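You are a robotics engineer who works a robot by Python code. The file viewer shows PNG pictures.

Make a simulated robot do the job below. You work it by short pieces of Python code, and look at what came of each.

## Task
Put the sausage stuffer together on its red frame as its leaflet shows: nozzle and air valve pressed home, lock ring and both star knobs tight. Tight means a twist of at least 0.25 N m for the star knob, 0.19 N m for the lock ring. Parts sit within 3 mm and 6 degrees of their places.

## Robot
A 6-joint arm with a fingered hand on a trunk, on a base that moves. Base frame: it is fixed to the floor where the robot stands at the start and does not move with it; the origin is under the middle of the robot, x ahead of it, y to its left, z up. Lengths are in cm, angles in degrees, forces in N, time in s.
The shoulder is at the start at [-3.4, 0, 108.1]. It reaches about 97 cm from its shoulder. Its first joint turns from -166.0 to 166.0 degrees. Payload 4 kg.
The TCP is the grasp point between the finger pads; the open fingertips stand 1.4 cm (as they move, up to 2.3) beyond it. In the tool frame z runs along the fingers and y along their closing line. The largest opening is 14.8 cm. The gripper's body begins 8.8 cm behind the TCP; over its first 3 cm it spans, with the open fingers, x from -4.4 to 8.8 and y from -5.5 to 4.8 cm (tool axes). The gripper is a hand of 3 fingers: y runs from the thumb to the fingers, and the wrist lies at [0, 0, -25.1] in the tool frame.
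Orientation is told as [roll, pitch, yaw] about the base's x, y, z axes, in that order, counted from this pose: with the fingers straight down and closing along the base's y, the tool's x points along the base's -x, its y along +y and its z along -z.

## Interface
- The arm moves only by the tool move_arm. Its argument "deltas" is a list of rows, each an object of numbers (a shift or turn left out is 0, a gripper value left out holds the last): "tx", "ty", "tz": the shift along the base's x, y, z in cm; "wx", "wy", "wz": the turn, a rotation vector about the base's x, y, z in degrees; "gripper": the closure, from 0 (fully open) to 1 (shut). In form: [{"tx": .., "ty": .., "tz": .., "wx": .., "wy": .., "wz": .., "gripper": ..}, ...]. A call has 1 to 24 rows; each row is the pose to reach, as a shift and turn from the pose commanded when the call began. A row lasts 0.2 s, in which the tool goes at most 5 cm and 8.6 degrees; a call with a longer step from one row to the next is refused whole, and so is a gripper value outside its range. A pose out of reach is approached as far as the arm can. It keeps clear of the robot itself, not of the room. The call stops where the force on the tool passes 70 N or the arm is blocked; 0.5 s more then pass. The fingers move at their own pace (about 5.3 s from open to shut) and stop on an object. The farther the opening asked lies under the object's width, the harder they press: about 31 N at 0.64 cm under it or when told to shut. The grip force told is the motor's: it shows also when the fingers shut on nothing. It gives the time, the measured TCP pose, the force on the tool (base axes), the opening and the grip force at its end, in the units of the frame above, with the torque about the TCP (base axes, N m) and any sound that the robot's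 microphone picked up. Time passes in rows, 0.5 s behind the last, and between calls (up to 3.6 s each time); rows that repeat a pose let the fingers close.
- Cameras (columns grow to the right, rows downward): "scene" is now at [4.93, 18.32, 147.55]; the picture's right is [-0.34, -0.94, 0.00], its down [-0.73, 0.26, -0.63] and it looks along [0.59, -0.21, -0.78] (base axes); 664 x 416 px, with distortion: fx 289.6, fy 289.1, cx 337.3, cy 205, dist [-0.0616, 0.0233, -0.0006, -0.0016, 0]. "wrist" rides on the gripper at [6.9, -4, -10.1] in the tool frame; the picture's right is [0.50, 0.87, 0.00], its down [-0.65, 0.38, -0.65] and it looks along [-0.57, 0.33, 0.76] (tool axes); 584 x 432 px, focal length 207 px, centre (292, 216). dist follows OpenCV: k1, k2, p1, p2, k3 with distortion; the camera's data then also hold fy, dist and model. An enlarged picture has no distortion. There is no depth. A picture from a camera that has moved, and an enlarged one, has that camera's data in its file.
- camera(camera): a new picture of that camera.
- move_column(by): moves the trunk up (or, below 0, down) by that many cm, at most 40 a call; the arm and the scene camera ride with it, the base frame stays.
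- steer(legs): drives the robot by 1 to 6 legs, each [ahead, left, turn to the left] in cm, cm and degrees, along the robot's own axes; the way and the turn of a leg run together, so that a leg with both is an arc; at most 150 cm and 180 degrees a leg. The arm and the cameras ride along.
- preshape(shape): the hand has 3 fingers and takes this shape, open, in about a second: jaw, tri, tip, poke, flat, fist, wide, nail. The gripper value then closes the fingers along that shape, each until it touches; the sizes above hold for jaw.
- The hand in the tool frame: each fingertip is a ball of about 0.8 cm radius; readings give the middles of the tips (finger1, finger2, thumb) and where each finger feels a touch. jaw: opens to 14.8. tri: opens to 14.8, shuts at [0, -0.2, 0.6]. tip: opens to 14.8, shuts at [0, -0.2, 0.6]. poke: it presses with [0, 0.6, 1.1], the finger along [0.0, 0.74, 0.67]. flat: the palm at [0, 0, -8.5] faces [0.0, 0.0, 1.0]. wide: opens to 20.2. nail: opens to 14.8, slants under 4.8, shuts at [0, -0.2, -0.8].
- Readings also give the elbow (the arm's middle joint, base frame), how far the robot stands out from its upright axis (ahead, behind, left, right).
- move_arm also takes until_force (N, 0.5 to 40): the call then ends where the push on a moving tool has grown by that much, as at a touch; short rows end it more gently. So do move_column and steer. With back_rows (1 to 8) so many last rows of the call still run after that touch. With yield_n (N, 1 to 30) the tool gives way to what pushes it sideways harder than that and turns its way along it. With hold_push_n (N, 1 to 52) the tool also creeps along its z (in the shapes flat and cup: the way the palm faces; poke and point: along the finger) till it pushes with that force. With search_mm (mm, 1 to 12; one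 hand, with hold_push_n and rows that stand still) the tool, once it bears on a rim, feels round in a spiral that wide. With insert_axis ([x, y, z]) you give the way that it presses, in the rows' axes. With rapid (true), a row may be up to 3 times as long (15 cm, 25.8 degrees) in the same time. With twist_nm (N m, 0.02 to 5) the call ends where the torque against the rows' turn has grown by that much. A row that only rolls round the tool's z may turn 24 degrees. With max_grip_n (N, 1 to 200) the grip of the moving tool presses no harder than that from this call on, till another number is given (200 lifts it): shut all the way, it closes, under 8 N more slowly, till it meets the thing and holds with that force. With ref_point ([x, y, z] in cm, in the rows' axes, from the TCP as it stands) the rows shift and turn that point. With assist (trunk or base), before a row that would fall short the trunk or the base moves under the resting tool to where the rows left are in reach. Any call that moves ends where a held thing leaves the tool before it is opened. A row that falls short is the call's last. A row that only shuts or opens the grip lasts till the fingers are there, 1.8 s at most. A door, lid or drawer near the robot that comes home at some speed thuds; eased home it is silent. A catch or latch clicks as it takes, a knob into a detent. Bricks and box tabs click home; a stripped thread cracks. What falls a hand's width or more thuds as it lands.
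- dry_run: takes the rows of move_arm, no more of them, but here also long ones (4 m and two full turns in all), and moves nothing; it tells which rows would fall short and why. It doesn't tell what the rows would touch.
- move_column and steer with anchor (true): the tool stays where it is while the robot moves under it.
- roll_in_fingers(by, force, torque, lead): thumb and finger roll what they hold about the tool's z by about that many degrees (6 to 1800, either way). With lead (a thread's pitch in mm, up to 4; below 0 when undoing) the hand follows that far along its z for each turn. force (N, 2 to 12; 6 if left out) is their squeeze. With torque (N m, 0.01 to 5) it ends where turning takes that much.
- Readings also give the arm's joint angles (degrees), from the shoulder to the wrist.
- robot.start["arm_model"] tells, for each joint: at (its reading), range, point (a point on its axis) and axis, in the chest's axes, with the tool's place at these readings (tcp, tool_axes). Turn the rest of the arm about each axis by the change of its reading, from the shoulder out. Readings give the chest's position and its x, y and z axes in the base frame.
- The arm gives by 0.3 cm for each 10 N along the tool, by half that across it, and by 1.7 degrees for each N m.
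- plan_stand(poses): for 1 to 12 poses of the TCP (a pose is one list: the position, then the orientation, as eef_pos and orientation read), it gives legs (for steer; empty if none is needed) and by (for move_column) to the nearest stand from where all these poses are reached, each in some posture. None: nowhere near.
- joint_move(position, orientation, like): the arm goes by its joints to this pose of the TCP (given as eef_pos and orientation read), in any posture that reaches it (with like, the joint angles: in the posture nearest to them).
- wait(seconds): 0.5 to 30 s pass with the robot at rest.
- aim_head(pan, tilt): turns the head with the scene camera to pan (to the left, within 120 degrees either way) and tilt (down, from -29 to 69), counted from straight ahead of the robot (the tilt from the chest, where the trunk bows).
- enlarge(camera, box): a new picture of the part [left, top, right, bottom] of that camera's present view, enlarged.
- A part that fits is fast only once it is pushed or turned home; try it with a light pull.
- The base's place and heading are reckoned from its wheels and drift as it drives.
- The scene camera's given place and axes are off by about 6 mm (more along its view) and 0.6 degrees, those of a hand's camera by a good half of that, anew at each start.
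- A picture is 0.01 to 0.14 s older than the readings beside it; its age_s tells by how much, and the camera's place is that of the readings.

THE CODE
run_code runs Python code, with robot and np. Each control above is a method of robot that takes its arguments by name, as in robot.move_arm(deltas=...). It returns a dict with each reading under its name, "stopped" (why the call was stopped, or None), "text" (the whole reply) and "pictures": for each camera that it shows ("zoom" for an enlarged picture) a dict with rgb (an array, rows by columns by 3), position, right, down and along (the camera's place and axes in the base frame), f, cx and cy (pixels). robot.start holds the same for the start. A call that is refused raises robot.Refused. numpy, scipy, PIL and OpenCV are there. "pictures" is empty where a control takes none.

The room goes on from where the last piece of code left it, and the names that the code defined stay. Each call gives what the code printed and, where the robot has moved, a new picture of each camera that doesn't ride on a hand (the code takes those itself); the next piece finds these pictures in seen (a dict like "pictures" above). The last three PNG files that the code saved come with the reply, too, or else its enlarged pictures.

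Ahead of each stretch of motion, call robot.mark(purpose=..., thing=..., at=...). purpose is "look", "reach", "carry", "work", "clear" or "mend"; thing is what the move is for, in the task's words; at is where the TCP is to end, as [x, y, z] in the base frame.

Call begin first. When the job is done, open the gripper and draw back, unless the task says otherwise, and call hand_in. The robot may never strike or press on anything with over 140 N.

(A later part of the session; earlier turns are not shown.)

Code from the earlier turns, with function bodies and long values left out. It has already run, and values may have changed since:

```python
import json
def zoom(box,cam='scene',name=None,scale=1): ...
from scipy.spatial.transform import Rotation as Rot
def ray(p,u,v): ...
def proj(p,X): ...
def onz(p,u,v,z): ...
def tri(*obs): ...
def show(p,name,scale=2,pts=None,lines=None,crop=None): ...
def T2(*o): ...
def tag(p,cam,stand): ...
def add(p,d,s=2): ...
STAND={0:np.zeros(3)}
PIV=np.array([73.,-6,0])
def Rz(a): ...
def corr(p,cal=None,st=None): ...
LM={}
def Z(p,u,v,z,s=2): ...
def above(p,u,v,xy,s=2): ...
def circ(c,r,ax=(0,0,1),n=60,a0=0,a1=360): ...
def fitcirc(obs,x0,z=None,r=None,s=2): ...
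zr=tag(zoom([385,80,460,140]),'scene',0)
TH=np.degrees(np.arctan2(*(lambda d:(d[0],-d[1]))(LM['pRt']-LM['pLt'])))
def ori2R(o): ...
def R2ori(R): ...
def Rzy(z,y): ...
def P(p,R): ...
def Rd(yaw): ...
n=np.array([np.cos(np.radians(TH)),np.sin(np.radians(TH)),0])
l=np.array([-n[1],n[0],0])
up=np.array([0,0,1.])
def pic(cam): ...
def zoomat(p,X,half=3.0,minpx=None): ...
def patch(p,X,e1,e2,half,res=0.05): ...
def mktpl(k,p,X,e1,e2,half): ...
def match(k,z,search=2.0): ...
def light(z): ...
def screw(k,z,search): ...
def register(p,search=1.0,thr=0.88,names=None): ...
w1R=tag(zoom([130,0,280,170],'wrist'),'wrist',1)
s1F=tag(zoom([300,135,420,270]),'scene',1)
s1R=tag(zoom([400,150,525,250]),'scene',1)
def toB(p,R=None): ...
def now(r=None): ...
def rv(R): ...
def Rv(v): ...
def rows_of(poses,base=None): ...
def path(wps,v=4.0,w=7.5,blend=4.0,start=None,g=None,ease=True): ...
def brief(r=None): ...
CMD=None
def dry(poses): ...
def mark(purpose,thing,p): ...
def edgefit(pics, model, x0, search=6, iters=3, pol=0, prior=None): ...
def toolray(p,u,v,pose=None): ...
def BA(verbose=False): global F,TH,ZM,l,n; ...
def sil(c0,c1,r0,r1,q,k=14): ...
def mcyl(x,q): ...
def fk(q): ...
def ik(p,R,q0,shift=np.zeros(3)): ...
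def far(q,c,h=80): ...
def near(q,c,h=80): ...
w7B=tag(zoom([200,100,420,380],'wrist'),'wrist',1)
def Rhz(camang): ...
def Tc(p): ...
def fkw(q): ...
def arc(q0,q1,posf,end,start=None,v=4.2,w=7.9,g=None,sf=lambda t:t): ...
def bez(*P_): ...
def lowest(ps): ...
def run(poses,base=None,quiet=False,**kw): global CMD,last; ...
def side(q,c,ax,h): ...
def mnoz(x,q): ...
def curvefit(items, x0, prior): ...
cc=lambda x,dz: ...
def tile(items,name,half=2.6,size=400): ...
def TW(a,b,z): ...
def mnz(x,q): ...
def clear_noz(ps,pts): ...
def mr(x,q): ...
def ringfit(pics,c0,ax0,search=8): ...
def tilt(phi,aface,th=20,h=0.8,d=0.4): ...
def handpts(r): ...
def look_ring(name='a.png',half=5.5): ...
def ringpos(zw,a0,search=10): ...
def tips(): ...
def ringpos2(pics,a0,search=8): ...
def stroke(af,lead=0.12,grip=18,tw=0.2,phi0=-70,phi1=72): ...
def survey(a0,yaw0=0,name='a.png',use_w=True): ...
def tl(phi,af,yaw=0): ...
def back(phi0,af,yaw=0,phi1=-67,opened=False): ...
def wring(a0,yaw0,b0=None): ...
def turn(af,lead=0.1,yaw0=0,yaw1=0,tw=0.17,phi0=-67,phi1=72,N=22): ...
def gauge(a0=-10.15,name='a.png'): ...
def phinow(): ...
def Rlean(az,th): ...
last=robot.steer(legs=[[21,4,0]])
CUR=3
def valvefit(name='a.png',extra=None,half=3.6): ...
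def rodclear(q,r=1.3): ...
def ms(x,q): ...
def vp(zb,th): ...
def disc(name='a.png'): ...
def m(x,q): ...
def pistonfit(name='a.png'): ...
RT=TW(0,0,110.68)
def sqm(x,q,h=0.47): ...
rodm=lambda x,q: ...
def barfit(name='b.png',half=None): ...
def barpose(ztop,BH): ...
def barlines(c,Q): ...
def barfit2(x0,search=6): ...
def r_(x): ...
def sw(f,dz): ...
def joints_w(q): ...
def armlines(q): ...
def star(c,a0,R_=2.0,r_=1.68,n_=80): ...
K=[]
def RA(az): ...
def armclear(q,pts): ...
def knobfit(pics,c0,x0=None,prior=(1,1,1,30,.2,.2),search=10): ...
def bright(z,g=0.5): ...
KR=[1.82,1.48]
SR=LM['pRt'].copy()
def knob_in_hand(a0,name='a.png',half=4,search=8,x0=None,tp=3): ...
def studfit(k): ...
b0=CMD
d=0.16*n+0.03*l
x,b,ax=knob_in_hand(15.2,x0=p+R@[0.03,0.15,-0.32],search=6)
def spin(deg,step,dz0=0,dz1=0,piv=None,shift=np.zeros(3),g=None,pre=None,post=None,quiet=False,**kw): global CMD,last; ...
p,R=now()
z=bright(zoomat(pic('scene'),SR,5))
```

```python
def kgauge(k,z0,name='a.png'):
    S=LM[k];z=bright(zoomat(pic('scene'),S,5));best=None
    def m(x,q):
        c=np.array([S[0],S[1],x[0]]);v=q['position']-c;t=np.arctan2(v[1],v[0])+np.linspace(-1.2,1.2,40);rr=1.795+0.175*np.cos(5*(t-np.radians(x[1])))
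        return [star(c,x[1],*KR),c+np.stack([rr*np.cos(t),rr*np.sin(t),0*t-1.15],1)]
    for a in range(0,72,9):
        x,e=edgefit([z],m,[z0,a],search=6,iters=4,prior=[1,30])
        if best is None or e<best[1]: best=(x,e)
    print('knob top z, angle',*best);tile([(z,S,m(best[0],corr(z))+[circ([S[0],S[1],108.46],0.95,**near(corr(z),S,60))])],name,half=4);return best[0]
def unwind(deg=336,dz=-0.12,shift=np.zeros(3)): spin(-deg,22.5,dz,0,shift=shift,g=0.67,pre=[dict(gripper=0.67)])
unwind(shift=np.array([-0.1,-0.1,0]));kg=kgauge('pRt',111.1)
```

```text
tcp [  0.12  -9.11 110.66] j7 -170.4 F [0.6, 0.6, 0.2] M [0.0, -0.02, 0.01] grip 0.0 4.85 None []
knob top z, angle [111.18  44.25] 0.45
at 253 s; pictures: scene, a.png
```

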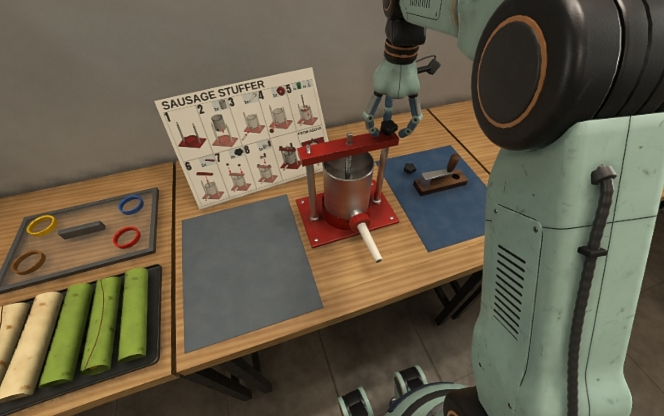

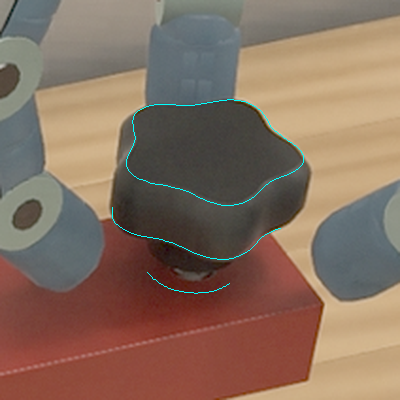

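```python
def regrip(k,ztop,grip=8,gain=1.0):
    global last,CMD
    p,R=now();d=(np.array([LM[k][0],LM[k][1],ztop-0.15])+n*0.04-p)*gain;d=Rz(-STAND[CUR][2])@d;row=dict(tx=float(d[0]),ty=float(d[1]),tz=float(d[2]))
    last=robot.move_arm(deltas=[dict(row,gripper=0.7),dict(row,gripper=1.0)],max_grip_n=grip);CMD=now();print('grip',Tc(now()[0]),last['finger_force'],last['grip_width'],last['contact_force'])
regrip('pRt',111.18)
spin(336,16,0.05,0.12,twist_nm=0.17);kg=kgauge('pRt',111.05)
if not last['stopped']:
    unwind(dz=-0.05);regrip('pRt',111.06,gain=0.5);spin(336,16,0.05,0.12,twist_nm=0.17);kg=kgauge('pRt',110.95)
```

```text
grip [ -0.01  -9.29 111.08] 6.0 3.45 [0.7, -0.1, 0.6]
tcp [  0.08  -9.26 110.81] j7 165.6 F [0.9, 0.0, 0.3] M [0.03, 0.0, 0.03] grip 8.4 3.45 None ['touch: [[1.56, 0.88, 0.63], [-1.58, 1.02, 0.62], [0.13, -1.93, 0.56]]']
knob top z, angle [111.04  -0.51] 0.3
tcp [  0.05  -9.21 110.84] j7 -170.9 F [0.1, 0.5, -0.1] M [-0.03, 0.0, -0.03] grip 0.1 4.87 None []
grip [  0.02  -9.23 110.94] 5.5 3.44 [0.0, 0.0, -0.4]
tcp [ -0.07  -9.39 110.84] j7 165.6 F [0.0, 0.8, 0.1] M [0.03, 0.02, 0.04] grip 6.0 3.55 None ['touch: [[1.47, 0.95, 0.63], [-1.68, 0.98, 0.57], [-0.06, -2.02, 0.46]]']
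knob top z, angle [110.95  24.88] 0.38
at 270 s; pictures: scene, a.png
```

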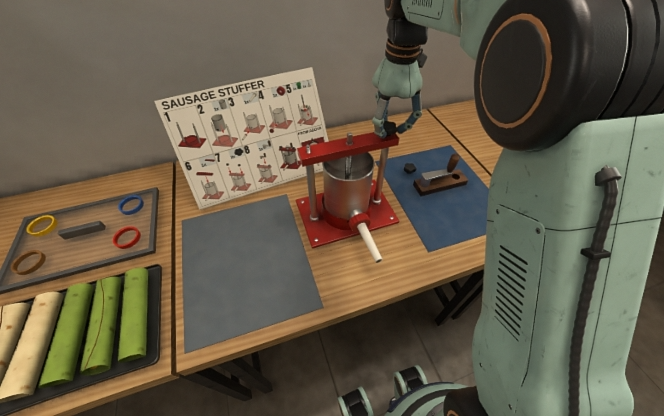

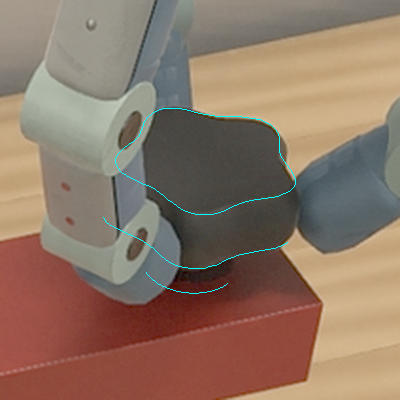

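```python
zt_=110.94
for i in range(2):
    unwind(335,dz=-0.05);regrip('pRt',zt_,gain=0.5);spin(336,14,0.05,0.12,twist_nm=0.15);zt_-=0.117;kg=kgauge('pRt',zt_)
    if last['stopped']: break
```

```text
tcp [ -0.08  -9.37 110.84] j7 -169.7 F [0.0, 0.7, 0.0] M [0.02, 0.01, 0.0] grip 0.1 4.87 None []
grip [ -0.04  -9.25 110.85] 5.4 3.47 [0.4, -0.1, 0.0]
tcp [ -0.08  -9.27 110.61] j7 166.7 F [2.5, -1.1, 1.1] M [-0.01, -0.01, 0.02] grip 7.9 3.5 None ['touch: [[1.51, 0.88, 0.49], [-1.61, 0.96, 0.62], [-0.11, -1.97, 0.66]]']
knob top z, angle [110.63  14.84] 0.46
tcp [ -0.1   -9.26 110.62] j7 -168.3 F [0.4, 0.9, 0.4] M [0.01, -0.01, -0.03] grip 0.0 4.91 None []
grip [  0.01  -9.06 110.8 ] 7.3 3.3 [1.3, 0.3, -0.1]
tcp [  0.19  -9.12 110.66] j7 13.0 F [2.3, 1.2, -0.1] M [0.01, 0.01, 0.21] grip 7.6 3.26 stopped in row 14: the torque grew by the amount asked; the commanded pose is now the measured one ['touch: [[1.56, 0.71, 0.51], [-1.58, 1.08, 0.56], [-0.05, -1.86, 0.61]]']
knob top z, angle [110.82   4.34] 0.36
at 290 s; pictures: scene, a.png
```

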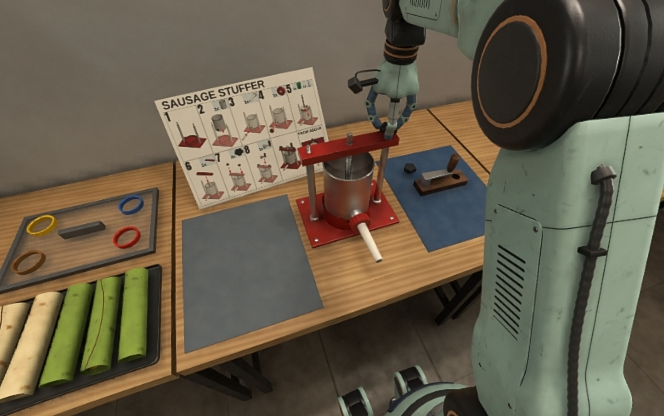

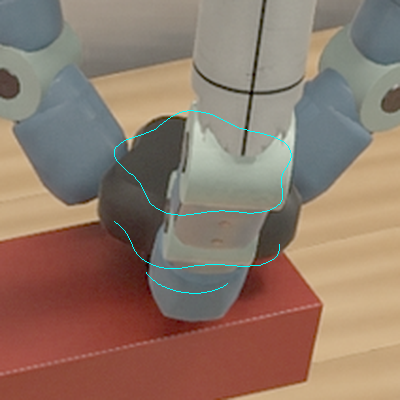

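```python
spin(60,3,0,0,pre=[dict(gripper=1.0)],max_grip_n=18,twist_nm=0.19)
```

```text
tcp [  0.21  -9.21 110.56] j7 19.7 F [1.6, 1.2, 0.5] M [-0.06, 0.02, 0.4] grip 18.3 3.26 stopped in row 4: the torque grew by the amount asked; the commanded pose is now the measured one ['touch: [[1.54, 0.81, 0.53], [-1.76, 1.03, 0.61], [-0.16, -1.85, 0.56]]']
at 292 s; pictures: scene
```

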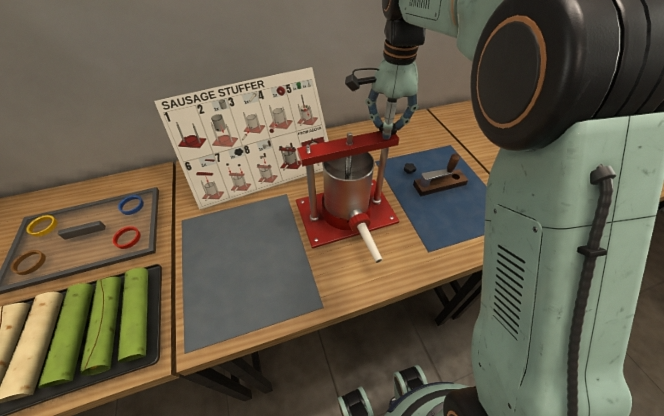

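```python
p,R=now();Gk=np.array([K[1][0]+0.05,K[1][1]-0.08,86.45]);Rk=RA(182)
qk=ik(Gk,Rk,[20,45,0,60,0,60,-80])[0];print(qk,armclear(qk,[TW(2,-11.2,108.5),TW(0,-11.2,110.8)]))
mark('clear','star knob',p+up*4)
run([(p,R,0.66),(p+up*1.6,R,0.66)],quiet=True)
mark('reach','star knob',Gk)
ps=path([(p+up*4.5,R),(Gk+up*27,RA(140)),(Gk+up*12,Rk),(Gk+up*6,Rk)],blend=2.5,g=0.66,start=CMD,v=4.4,w=8.2)
run(ps,base=CMD)
w28=pic('wrist');zk=bright(zoomat(w28,K[1],3.5))
xk,e,Ls=knobfit([zk,bright(s1F)],[*K[1][:2],86.45],prior=(1,1,1,30,.01,.01));print(xk,e)
tile([(zk,K[1],Ls),(bright(s1F),K[1],Ls)],'a.png',half=3,size=400);kg=kgauge('pRt',110.75,'b.png');show(w28,'c.png',1.3)
w28c=tag(zoom([100,0,400,130],'wrist'),'wrist',CUR)
```

```text
[ 22.7  52.3  -0.   54.4   4.   64.6 -86.3] [12.2, 10.8]
world [ 88.25 -24.96 113.6 ] | orientation: [0.4, 0.2, -57.8] | contact_force: [0.4, 0.5, 0.3] | ft_torque: [0.04, 0.02, -0.03] | grip_width: 5.05 | finger_force: 0.0 | fingertips: [[2.95, 1.55, 0.53], [-2.85, 1.66, 0.56], [0.04, -3.27, 0.61]] | joint angles: [23.0, 49.9, 0.0, 13.0, 4.3, 108.2, -33.8] | out of reach, approached as far as the arm can: row 8 (row 8: the arm is stretched; short by 1.9 cm and 6.0 degrees) | joints allow a turn about the tool's z of: [200.0, -130.0]
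[ 90.12 -26.6   86.46  -2.35   1.46   1.81] 0.1
knob top z, angle [110.78  19.07] 0.51
at 296 s; pictures: scene, a.png, b.png, c.png
```

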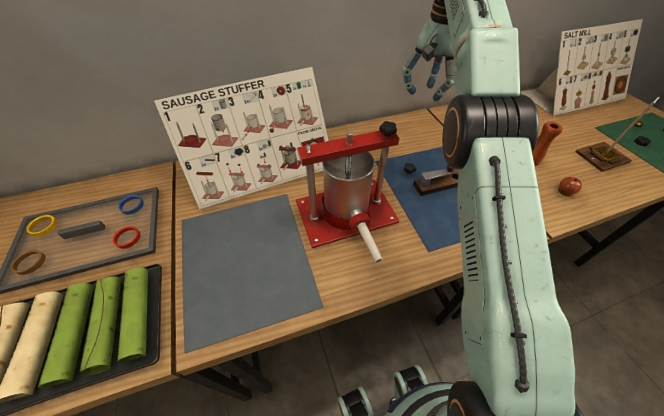

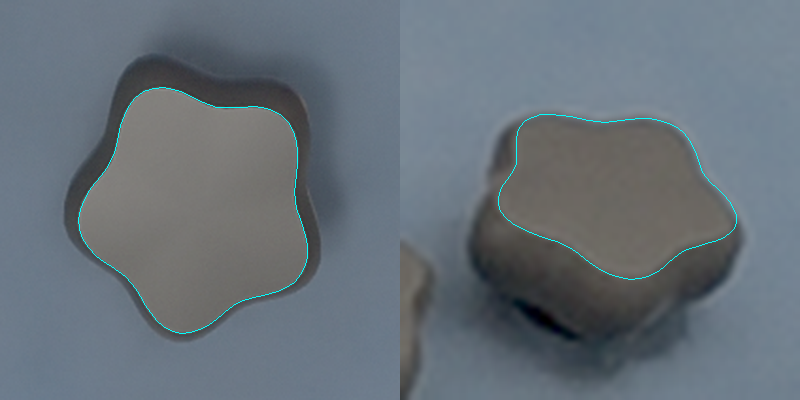

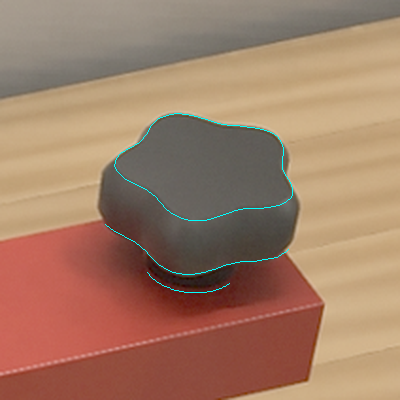

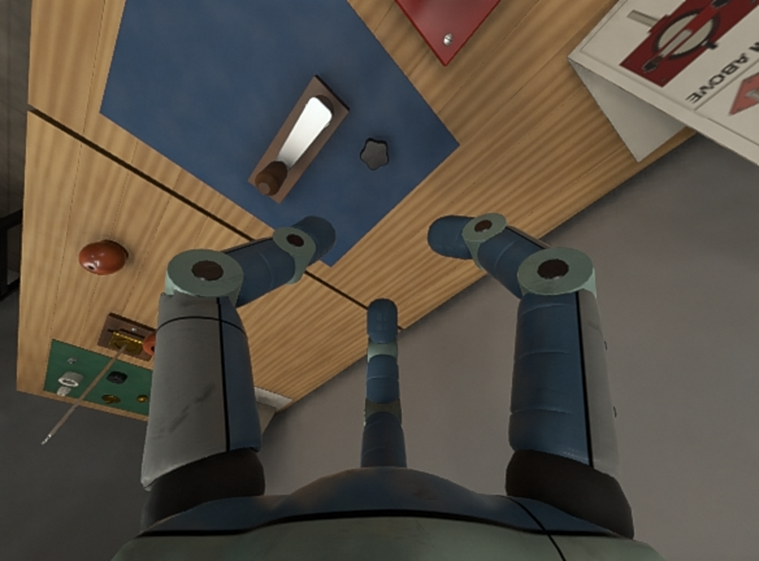

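```python
import re
def cmdpose():
    t=robot.dry_run(deltas=[dict(tz=-6.0)])['text'];X=np.array(json.loads(re.search(r'\[\[.*\]\]',t).group(0)))+up*6;Y=np.array(last['fingertips'])
    Rr_,_=Rot.align_vectors(X-X.mean(0),Y-Y.mean(0));R=Rr_.as_matrix();p=X.mean(0)-R@Y.mean(0);s=STAND[CUR];Q=Rz(s[2]);return Q@(p-PIV)+PIV+[s[0],s[1],0],Q@R
w28k=zoomat(w28,TW(0.5,-28.5,91),7)
cp=cmdpose();print(cp[0],R2ori(cp[1]),now()[0],R2ori(now()[1]))
b0=now() if np.linalg.norm(cp[0]-now()[0])<0.4 else (cp[0],Rd(R2ori(cp[1])[2]))
Gk=np.array([xk[0],xk[1],86.38])
ps=path([(Gk+up*12,Rk),(Gk+up*3.2,Rk)],blend=3,g=0.67,v=4.2,w=7);run(ps,base=b0)
zk=bright(zoomat(pic('wrist'),K[1],3.5));xk,e,Ls=knobfit([zk],xk[:3],xk,prior=(1,1,.01,30,.01,.01),search=8);print(xk,e)
tile([(zk,K[1],Ls)],'a.png',half=3.5,size=400)
```

```text
[ 88.27 -25.03 113.7 ] [ -0.2    0.7  -57.07] [ 88.25 -24.96 113.6 ] [  0.4    0.2  -57.21]
world [ 90.12 -26.56  89.59] | orientation: [-0.5, 0.0, -8.2] | contact_force: [0.4, 0.2, -1.0] | ft_torque: [0.0, 0.01, -0.01] | grip_width: 4.86 | finger_force: 0.1 | fingertips: [[2.81, 1.6, 0.56], [-2.8, 1.59, 0.63], [0.0, -3.21, 0.54]] | joint angles: [22.7, 50.1, 0.0, 53.1, 3.5, 68.0, -85.7] | joints allow a turn about the tool's z of: [250.0, -80.0]
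[ 90.1  -26.59  86.46  -5.13   1.83   1.48] 0.14
at 298 s; pictures: scene, a.png
```

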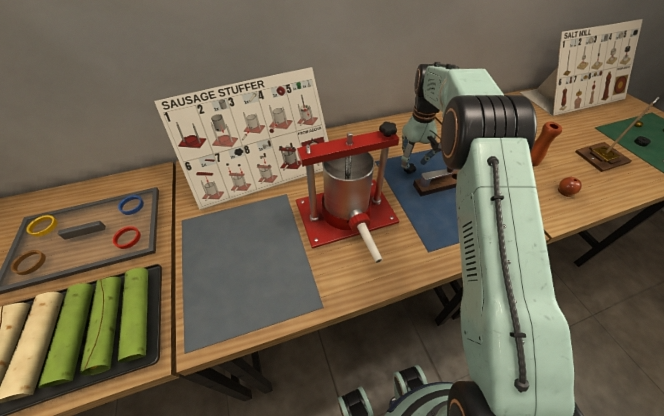

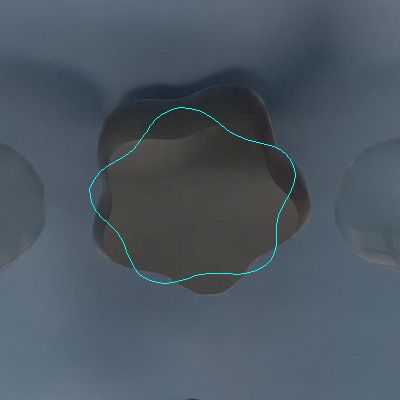

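```python
zcw=zoomat(pic('wrist'),TW(0.7,-26,90),4)
xk,e,Ls=knobfit([zk],[90.12,-26.6,86.46],[0,0,0,33.7],prior=(1,1,.002,30,.002,.002),search=8);print(xk,e)
Gk=np.array([xk[0],xk[1],86.42])
run(path([(Gk,Rk)],v=2,g=0.68)+[(Gk,Rk,1.0)],max_grip_n=12)
SL=LM['pLt'].copy();Rk1=RA(296);T=SL+up*3.0
ps=path([(Gk+up*9,Rz(6)@Rk),(TW(5,-19,113),RA(235)),(TW(1.5,-10,116),RA(258)),(T+up*2.3,Rk1),(T,Rk1)],blend=2.5,v=4.2,start=CMD);print(len(ps))
t=robot.dry_run(deltas=rows_of(ps))['text'];print(t)
if t.startswith('every') and all(a is not None for a in last['touch']):
    mark('carry','star knob',SL+up*1);run(ps,base=CMD)
    p,R=now();x,b,ax=knob_in_hand(33.7+114,x0=p+up*0.22,search=7);print('stud',Tc(SL),'tcp',Tc(p));studfit('pLt')
```

```text
[ 90.25 -26.51  86.46  33.53   1.82   1.46] 0.21
world [ 90.11 -26.63  86.59] | orientation: [0.1, 0.1, -7.8] | contact_force: [0.3, 0.5, 0.2] | ft_torque: [-0.03, 0.0, 0.03] | grip_width: 3.45 | finger_force: 12.0 | fingertips: [[2.22, 1.21, 0.57], [-2.14, 1.34, 0.55], [0.06, -2.42, 0.49]] | touch: [[1.71, 0.91, 0.48], [-1.67, 0.85, 0.6], [-0.17, -1.88, 0.6]] | joint angles: [22.7, 52.5, 0.0, 53.8, 4.1, 65.1, -86.6] | joints allow a turn about the tool's z of: [260.0, -80.0]
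19
every row is in reach
fingertips at the last pose, as now bent (base frame): [[70.3, -0.6, 112.4], [69.0, 3.5, 112.3], [73.1, 2.5, 112.4]]
world [ 70.37   1.98 112.98] | orientation: [0.4, -0.1, 106.1] | contact_force: [-0.4, 0.1, -0.4] | ft_torque: [-0.01, -0.02, 0.02] | grip_width: 3.45 | finger_force: 11.4 | fingertips: [[2.03, 1.19, 0.55], [-2.06, 1.18, 0.62], [0.07, -2.51, 0.62]] | touch: [[1.72, 0.87, 0.46], [-1.75, 0.73, 0.54], [-0.13, -1.91, 0.51]] | joint angles: [-9.5, 17.1, 0.0, 72.9, -1.4, 81.1, -166.7] | joints allow a turn about the tool's z of: [330.0, 0.0]
knob top [ -0.12   9.15 113.01] az 146.8 tilt [-1.37 -0.48] scene off [ 0.01 -0.    0.01] bottom [ -0.12   9.09 110.76] in tool [-0.03  0.07 -0.03] [0.03 0.05 2.22] 0.3
stud [  0.01   9.2  109.95] tcp [ -0.05   9.11 112.98]
wrist stud shift [0.05 0.03] 0.4 0.12
scene stud shift [-0.   -0.02] 0.39 0.08
at 305 s; pictures: scene, a.png
```

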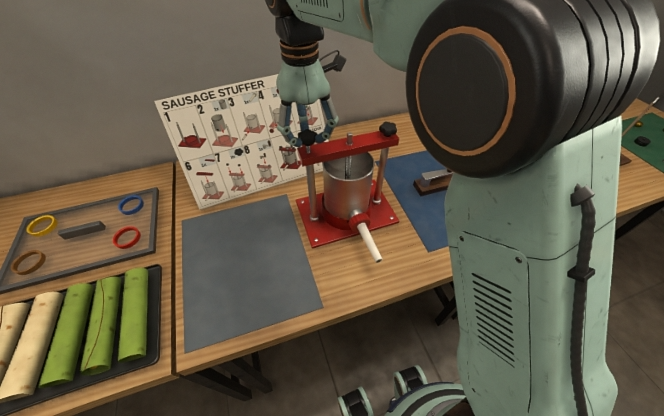

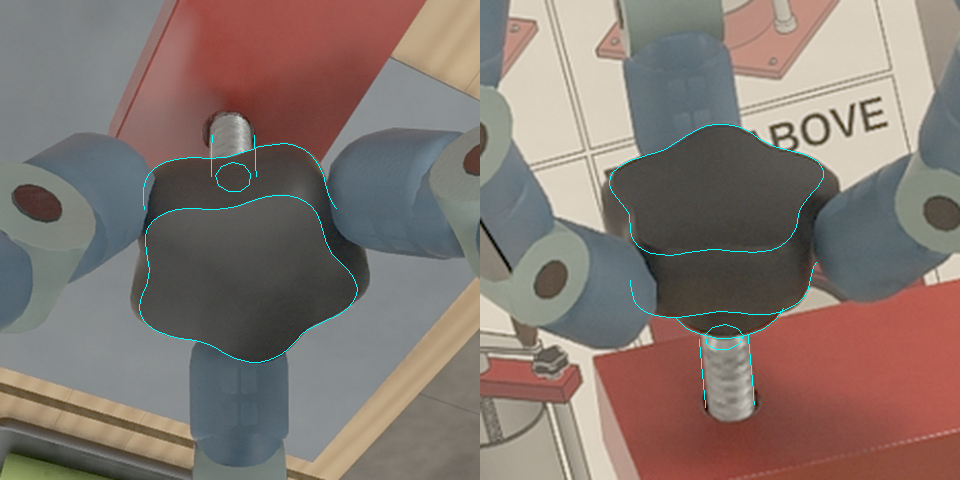

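```python
b0=CMD;d=0.18*n+0.08*l
run([(b0[0]+d-up*z,b0[1]) for z in(0.3,0.6,0.85,1.1,1.35,1.6,1.85,2.1,2.35,2.55)],base=CMD,until_force=4.5);print(Tc(now()[0]))
kg=kgauge('pLt',now()[0][2]+0.05)
if kg[0]<111.5:
    mark('work','star knob',SL+up*0.7);p,R=now()
    spin(334,14,0.15,0.13,piv=p+R@[0.0,0.06,0],twist_nm=0.2);kg=kgauge('pLt',111.15)
```

```text
world [ 70.44   2.07 111.25] | orientation: [0.4, -0.1, 106.1] | contact_force: [0.4, 0.1, 1.1] | ft_torque: [0.03, -0.06, -0.04] | grip_width: 3.45 | finger_force: 12.4 | fingertips: [[2.03, 1.19, 0.55], [-2.06, 1.18, 0.62], [0.07, -2.51, 0.62]] | touch: [[1.66, 0.87, 0.5], [-1.69, 0.86, 0.59], [-0.11, -1.91, 0.57]] | joint angles: [-9.5, 17.5, 0.0, 75.2, -1.4, 78.2, -166.6] | joints allow a turn about the tool's z of: [330.0, 0.0] | stopped in row 10: the force on the tool changed by as much as was asked; the commanded pose now lies on the row's line, as far along as the tool got
[  0.05   9.17 111.25]
knob top z, angle [111.27  34.55] 0.25
tcp [  0.02   9.36 111.15] j7 167.9 F [1.5, 0.2, 3.5] M [0.03, -0.02, 0.04] grip 12.1 3.5 None ['touch: [[1.74, 0.86, 0.5], [-1.77, 0.88, 0.55], [-0.06, -1.93, 0.47]]']
knob top z, angle [111.22  61.36] 0.43
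at 312 s; pictures: scene, a.png
```

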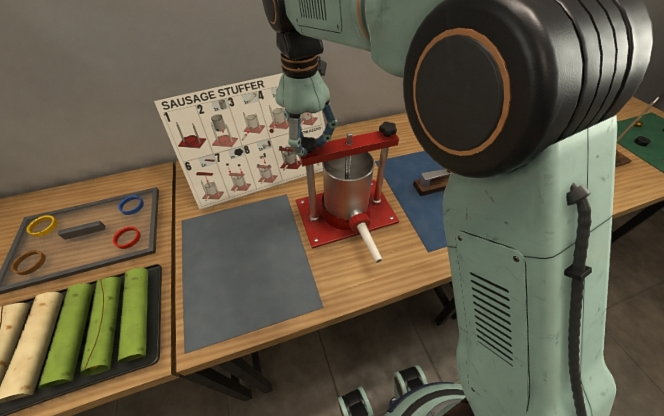

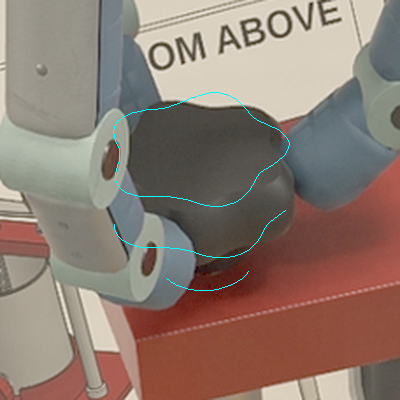

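```python
zt_=111.17
for i in range(5):
    unwind(min(336,last['joint angles'][6]+169),dz=-0.08);kg=kgauge('pLt',zt_);regrip('pLt',zt_,gain=0.5);spin(min(336,168-last['joint angles'][6]),16 if i<2 else 14,0.05,0.12,twist_nm=0.15);zt_-=0.117
    if last['stopped']: break
z=bright(zoomat(pic('scene'),SL,5));tile([(z,SL,[circ([SL[0],SL[1],108.46],0.95,**near(corr(z),SL,60))])],'a.png',half=4)
```

```text
tcp [  0.11   9.29 111.01] j7 -168.8 F [-0.5, -0.3, 0.0] M [0.0, -0.03, 0.02] grip 0.1 4.97 None []
knob top z, angle [111.16  30.3 ] 0.52
grip [  0.16   9.24 110.9 ] 5.3 3.45 [-1.3, 0.0, -0.4]
tcp [  0.02   9.28 110.81] j7 167.5 F [0.1, -2.2, 0.4] M [-0.04, 0.0, 0.07] grip 7.8 3.48 None ['touch: [[1.71, 0.81, 0.58], [-1.63, 1.02, 0.6], [0.05, -1.83, 0.45]]']
tcp [  0.08   9.29 110.86] j7 -168.7 F [0.2, 0.2, -0.3] M [-0.01, 0.02, -0.01] grip 0.0 4.92 None []
knob top z, angle [110.99  13.05] 0.34
grip [  0.03   9.01 110.77] 6.4 3.4 [-0.6, -0.1, 0.8]
tcp [  0.01   9.09 110.77] j7 167.2 F [0.1, 0.6, -0.3] M [0.02, 0.0, 0.01] grip 8.6 3.37 None ['touch: [[1.62, 0.97, 0.65], [-1.63, 0.96, 0.6], [0.02, -1.89, 0.65]]']
tcp [  0.12   9.08 110.84] j7 -169.0 F [0.4, -0.2, 0.2] M [0.01, -0.04, 0.02] grip 0.1 4.88 None []
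knob top z, angle [110.83  44.52] 0.32
grip [  0.08   9.3  110.78] 5.4 3.66 [0.3, -0.1, 0.5]
tcp [ -0.06   9.12 110.62] j7 167.3 F [0.4, -1.9, 0.0] M [-0.03, -0.01, 0.03] grip 8.1 3.72 None ['touch: [[1.58, 0.91, 0.5], [-1.73, 0.92, 0.58], [-0.1, -1.9, 0.45]]']
tcp [ -0.03   9.24 110.61] j7 -169.0 F [0.2, -0.6, -1.4] M [0.01, 0.02, -0.02] grip 0.1 4.77 None []
knob top z, angle [111.05  61.38] 0.44
grip [ -0.     9.24 110.59] 8.0 3.52 [-0.9, 0.0, -0.1]
tcp [  0.16   9.36 110.64] j7 12.0 F [1.1, 2.5, 0.8] M [-0.01, -0.06, 0.16] grip 7.6 3.54 stopped in row 14: the torque grew by the amount asked; the commanded pose is now the measured one ['touch: [[1.44, 1.0, 0.54], [-1.73, 1.09, 0.63], [0.0, -1.95, 0.46]]']
at 354 s; pictures: scene, a.png
```

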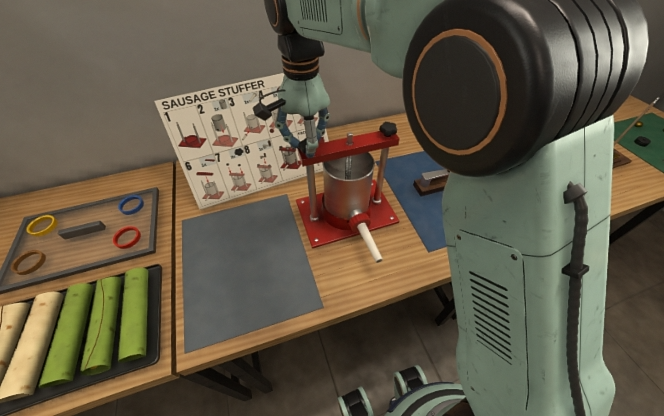

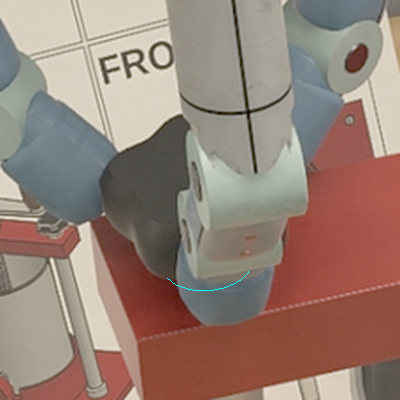

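```python
spin(60,3,0,0,pre=[dict(gripper=1.0)],max_grip_n=18,twist_nm=0.22)
s30=pic('scene');zc30=zoomat(s30,TW(0.5,-28.5,91),8)
show(zc30,'a.png',1.5);show(w28k,'b.png',1.5);show(bright(w7B,0.7),'c.png',1.3)
```

```text
tcp [  0.38   9.37 110.5 ] j7 21.6 F [1.9, 1.0, 0.7] M [-0.04, -0.05, 0.43] grip 17.8 3.56 stopped in row 5: the torque grew by the amount asked; the commanded pose is now the measured one ['touch: [[1.41, 1.04, 0.4], [-1.74, 1.18, 0.56], [0.04, -1.96, 0.54]]']
at 356 s; pictures: scene, a.png, b.png, c.png
```

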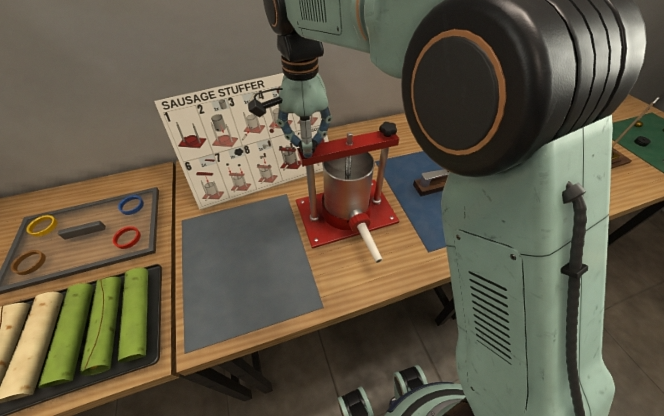

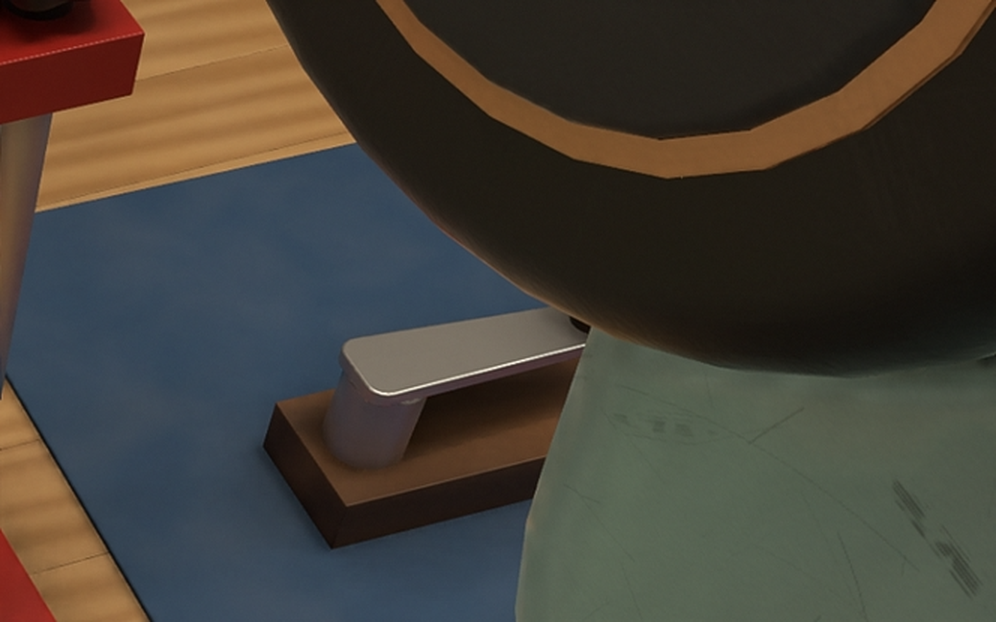

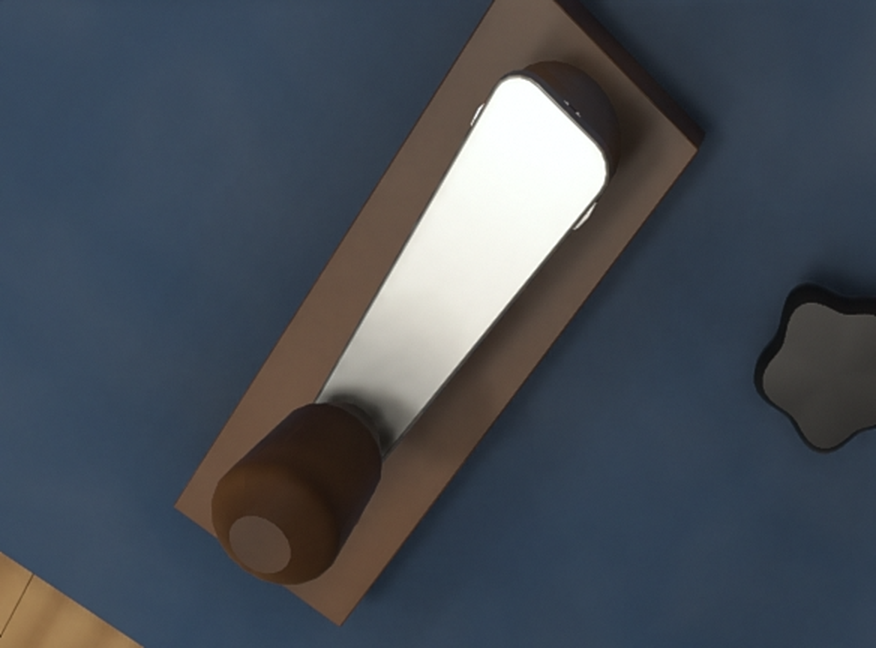

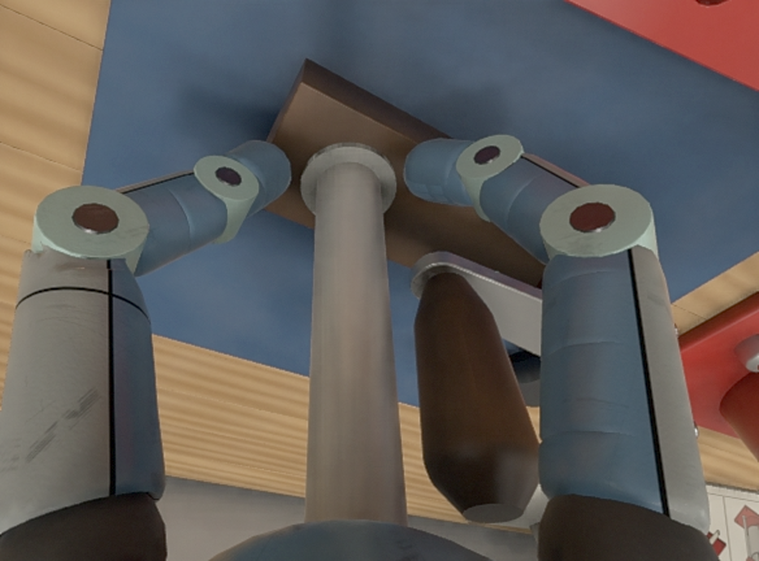

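```python
def crank_lines(c,Q,D,q):
    # c: top of plate on hub axis; D: w0,w1,hubR,hubH,L,hH,end,topR
    w0,w1,hr,hh,L,hH,en,tr=D;T_=lambda X:c+np.atleast_2d(X)@Q.T;t=np.linspace(0.3,5.8,24);v=Q.T@(q['position']-c);out=[]
    for s in(1,-1): out.append(T_(np.stack([t,s*(w0+(w1-w0)*t/6),0*t-0.03],1)))
    out.append(T_(np.stack([0*t[:6]-en,np.linspace(-.7,.7,6),0*t[:6]-0.03],1)))
    out.append(circ(T_([L,0,hH])[0],tr,Q[:,2],n=24))
    out.append(circ(T_([0,0,-hh])[0],hr,Q[:,2],n=24,**near(q,c,75)))
    out+=sil(T_([0,0,-1.8])[0],T_([0,0,-hh+.2])[0],hr,hr,q,8)
    return out
pics=[bright(z,0.7) for z in(w28k,w1R,s1R,zc30,zr)]
c0=Z(w28k,541,163,90.0,1.5);print(Tc(c0))
x,e=edgefit(pics,lambda x,q:crank_lines(x[:3],Rz(TH+x[3]),x[4:],q),[*c0,266.5,1.3,1.05,1.4,3.7,7.5,6.05,1.4,0.55],search=8,iters=5,prior=[1,1,1,5]+[.3]*8);print(x,e,Tc(x[:3]));CK=x[:4];CD=x[4:]
tile([(z,TW(0.5,-28.5,91),crank_lines(x[:3],Rz(TH+x[3]),CD,corr(z))) for z in pics[:3]],'a.png',half=7,size=440)
```

```text
[  0.45 -24.74  90.  ]
[ 82.67 -29.66  89.94 267.87   1.27   1.     1.39   3.48   7.67   6.05
   1.16   0.57] 0.38 [  0.36 -24.84  89.94]
at 356 s; pictures: a.png
```

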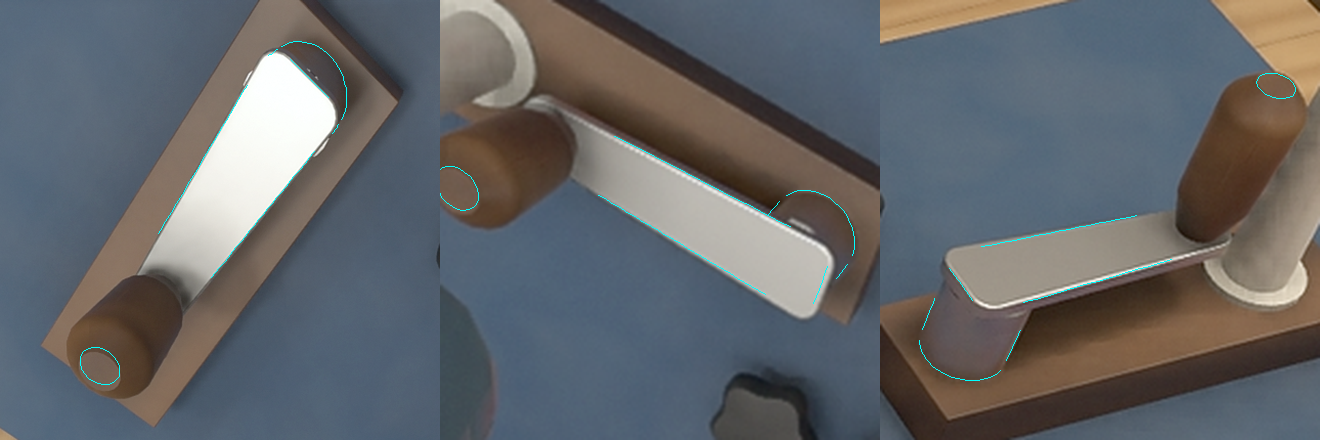

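```python
p,R=now();Rc=RA(CK[3]-120);Gc=np.array([CK[0],CK[1],88.85])
mark('clear','star knob',p+up*4)
pre=[(p,R,0.66),(p+up*1.6,R,0.66)]
ps=path([(p+up*5,R),(TW(0.3,-21,115),Rc),(Gc+up*17,Rc),(Gc+up*5,Rc)],blend=2.5,g=0.68,start=pre[-1][:2],v=4.4)
t=robot.dry_run(deltas=rows_of(pre+ps))['text'];print(len(ps),t)
if t.startswith('every'):
    run(pre,quiet=True);mark('reach','crank',Gc);run(ps,base=CMD)
    w31=pic('wrist');s31=pic('scene');zw=bright(zoomat(w31,TW(0.4,-27,91),6),0.7);zs=bright(zoomat(s31,TW(0.4,-28,91),7),0.7)
    x,e=edgefit([zw,zs]+pics[:1],lambda x,q:crank_lines(x[:3],Rz(TH+x[3]),x[4:],q),[*CK,*CD],search=10,iters=5,prior=[1,1,1,5]+[.1]*8);print(x,e,Tc(x[:3]),Tc(now()[0]))
    tile([(z,TW(0.4,-27,91),crank_lines(x[:3],Rz(TH+x[3]),x[4:],corr(z))) for z in(zw,zs)],'a.png',half=6,size=520)
    zq3=zoomat(s31,RT,2.5);kg=kgauge('pLt',110.75,'b.png')
    sq,e=edgefit([zq3],sqm,[0,0,110.68,0,2.0],search=5,iters=5,prior=[1,1,.02,8,.2]);print('square',sq,e);tile([(zq3,RT-up,sqm(sq,corr(zq3)))],'c.png',half=2.5)
```

```text
15 every row is in reach
fingertips at the last pose, as now bent (base frame): [[82.0, -28.1, 93.5], [84.9, -30.6, 93.3], [80.8, -32.1, 93.5]]
world [ 82.43 -29.92  93.95] | orientation: [0.0, 0.1, -43.0] | contact_force: [0.6, -0.7, -0.2] | ft_torque: [-0.03, -0.01, 0.03] | grip_width: 4.74 | finger_force: 0.1 | fingertips: [[2.78, 1.57, 0.6], [-2.73, 1.58, 0.6], [-0.02, -3.16, 0.54]] | joint angles: [26.6, 34.3, 0.0, 77.1, 4.9, 60.3, -56.0] | joints allow a turn about the tool's z of: [220.0, -110.0]
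[ 82.65 -29.65  89.98 268.53   1.28   0.97   1.37   3.47   7.78   6.13
   1.16   0.59] 0.27 [  0.34 -24.82  89.98] [  0.04 -24.99  93.95]
knob top z, angle [110.74   6.01] 0.42
square [  0.03  -0.1  110.68  -3.63   2.48] 0.21
at 361 s; pictures: scene, a.png, b.png, c.png
```

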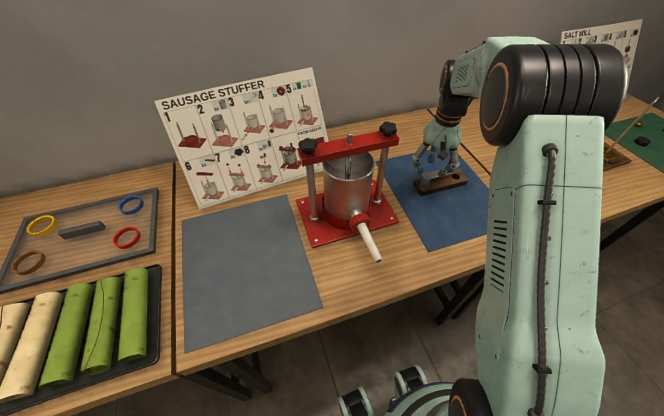

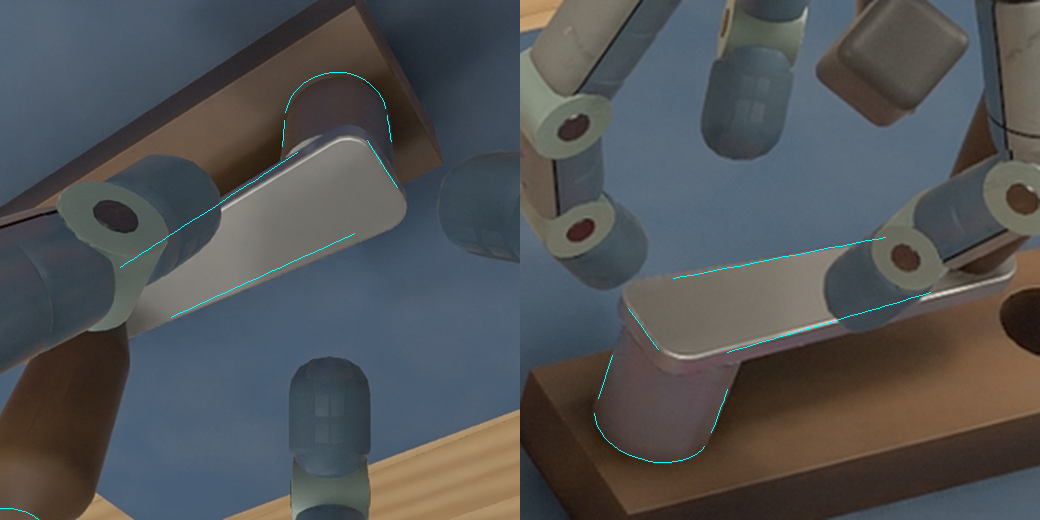

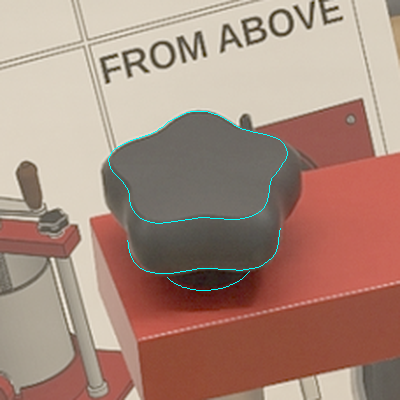

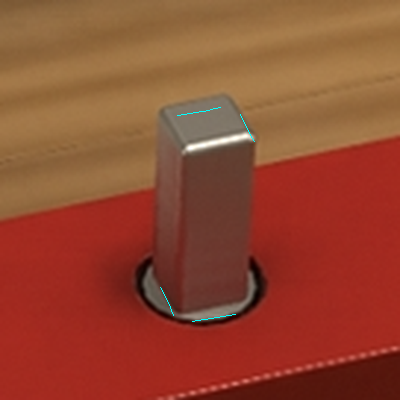

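```python
CK=x[:4];CD=x[4:];Gc=TW(0.4,-24.95,88.85);Rc=RA(148.3)
run(path([(Gc+up*2.5,Rc),(Gc,Rc)],v=2.2,blend=1,g=0.68)+[(Gc,Rc,1.0)],max_grip_n=26)
p,R=now();print('tips',Tc(p+np.array(last['fingertips'])@R.T),'touch',[Tc(p+R@np.array(t)) for t in last['touch'] if t is not None])
w32=pic('wrist');s32=pic('scene');zw2_=bright(zoomat(w32,TW(0.4,-27,90),6),0.7);zs2_=bright(zoomat(s32,TW(0.4,-28,91),7),0.7)
CD2=np.array([1.3,1.0,1.4,3.68,7.5,6.05,1.36,0.57])
x,e=edgefit([zw,zs,zw2_]+pics[:3],lambda x,q:crank_lines(x[:3],Rz(TH+x[3]),x[4:],q),[*TW(0.4,-25.02,89.95),268.3,*CD2],search=7,iters=5,prior=[1,1,1,5]+[.02]*8);print(x,e,Tc(x[:3]))
tile([(z,TW(0.4,-26.5,90),crank_lines(x[:3],Rz(TH+x[3]),x[4:],corr(z))) for z in(zw2_,zs2_)],'a.png',half=5.5,size=520)
```

```text
world [ 82.82 -29.63  88.89] | orientation: [0.0, 0.1, -41.7] | contact_force: [-0.7, -0.1, 0.3] | ft_torque: [0.01, -0.01, 0.02] | grip_width: 2.27 | finger_force: 18.1 | fingertips: [[1.76, 0.99, 0.62], [-1.64, 0.83, 0.5], [-0.01, -1.86, 0.61]] | touch: [[1.27, 0.64, 0.57], [-0.99, 0.63, 0.5], [0.02, -1.4, 0.65]] | joint angles: [26.1, 38.6, 0.0, 78.1, 5.2, 54.9, -57.3] | joints allow a turn about the tool's z of: [230.0, -110.0]
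tips [[  0.54 -22.84  88.27]
 [  2.01 -25.91  88.39]
 [ -1.13 -25.75  88.28]] touch [array([  0.46, -23.44,  88.32]), array([  1.53, -25.43,  88.39]), array([ -0.74, -25.51,  88.24])]
[ 82.65 -29.64  89.97 268.46   1.28   0.97   1.38   3.45   7.79   6.13
   1.15   0.59] 0.46 [  0.34 -24.81  89.97]
at 364 s; pictures: scene, a.png
```

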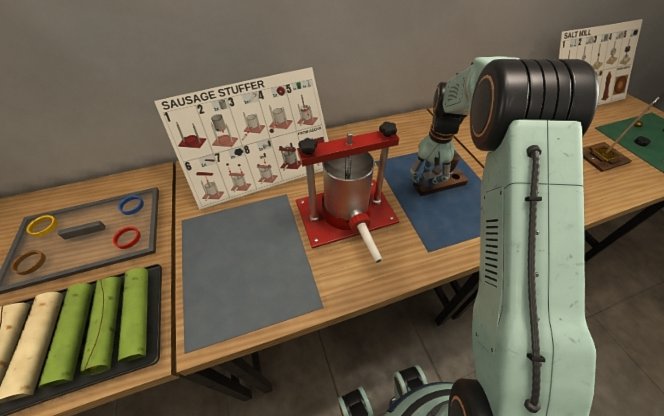

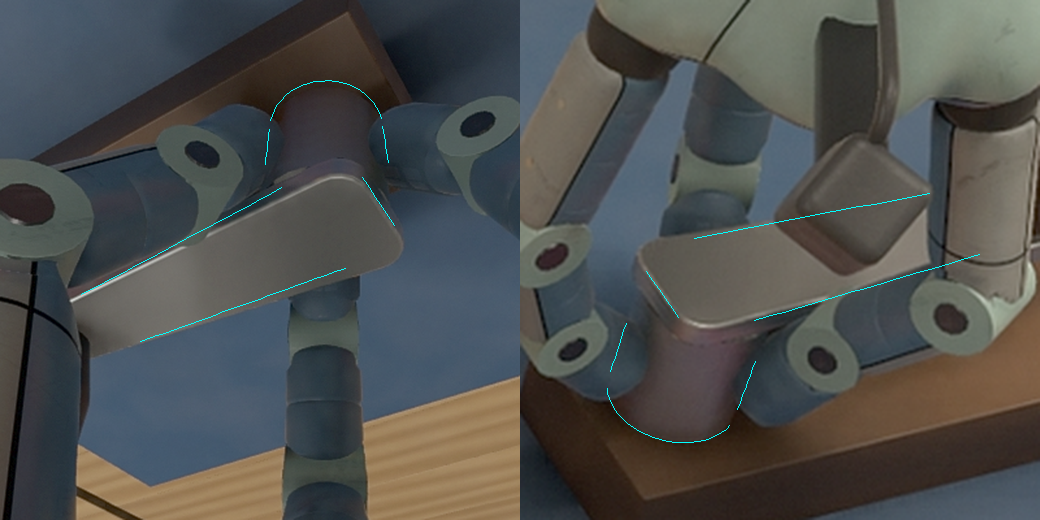

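```python
CK=x[:4];CD=x[4:];Rc1=RA(149);T=TW(0,-0.05,114.2)
mark('carry','crank',TW(0,0,111.1))
pre=[(Gc+up*z,Rc) for z in(0.3,0.9,1.8,3.2)]
ps=pre+path([(Gc+up*14,Rc),(TW(0.2,-18,116),Rc1),(T+up*2,Rc1),(T,Rc1)],blend=2.5,v=3.8,start=pre[-1])
run(ps,base=CMD)
def crankfit(x0=None,search=14):
    p,R=now();w=pic('wrist');s=pic('scene');c0=p-R[:,2]*1.08;X=c0-2*l
    pics=[bright(zoomat(w,X,6),0.7),bright(zoomat(s,c0-3.5*l,7),0.7)]
    Qf=lambda x:Rv(x[4]*n+x[5]*l)@Rz(TH+x[3])
    m=lambda x,q:crank_lines(x[:3]+(x[6:9] if q['cam']=='scene' else 0),Qf(x),CD,q)
    x,e=edgefit(pics,m,[*c0,269,0,0,0,0,0] if x0 is None else x0,search=search,iters=6,prior=[.2,.2,.2,3,3,3,.02,.02,.02]);b=x[:3]-Qf(x)[:,2]*3.6
    print('crank top',Tc(x[:3]),'az',x[3].round(1),'tilt about n,l',x[4:6],'sc',x[6:],'hub bottom',Tc(b),e,'tcp',Tc(p))
    tile([(z,X_,m(x,corr(z))) for z,X_ in zip(pics,(X,c0-3.5*l))],'a.png',half=7,size=540);return x,b,w,s
xc,b,w,s=crankfit()
```

```text
world [ 73.49  -6.48 114.28] | orientation: [-0.2, 0.4, -41.3] | contact_force: [0.8, 0.1, -2.0] | ft_torque: [0.08, 0.02, 0.01] | grip_width: 2.3 | finger_force: 25.5 | fingertips: [[1.59, 1.0, 0.51], [-1.5, 0.89, 0.5], [0.04, -1.85, 0.51]] | touch: [[1.35, 0.7, 0.55], [-1.12, 0.71, 0.48], [0.01, -1.36, 0.48]] | joint angles: [1.0, 15.8, 0.0, 72.8, 0.4, 82.3, -30.1] | joints allow a turn about the tool's z of: [200.0, -140.0]
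crank top [ -0.18   0.36 115.7 ] az 267.1 tilt about n,l [0.82 0.49] sc [ 0.   -0.04 -0.25] hub bottom [ -0.21   0.41 112.1 ] 0.22 tcp [ -0.1    0.09 114.28]
at 368 s; pictures: scene, a.png
```

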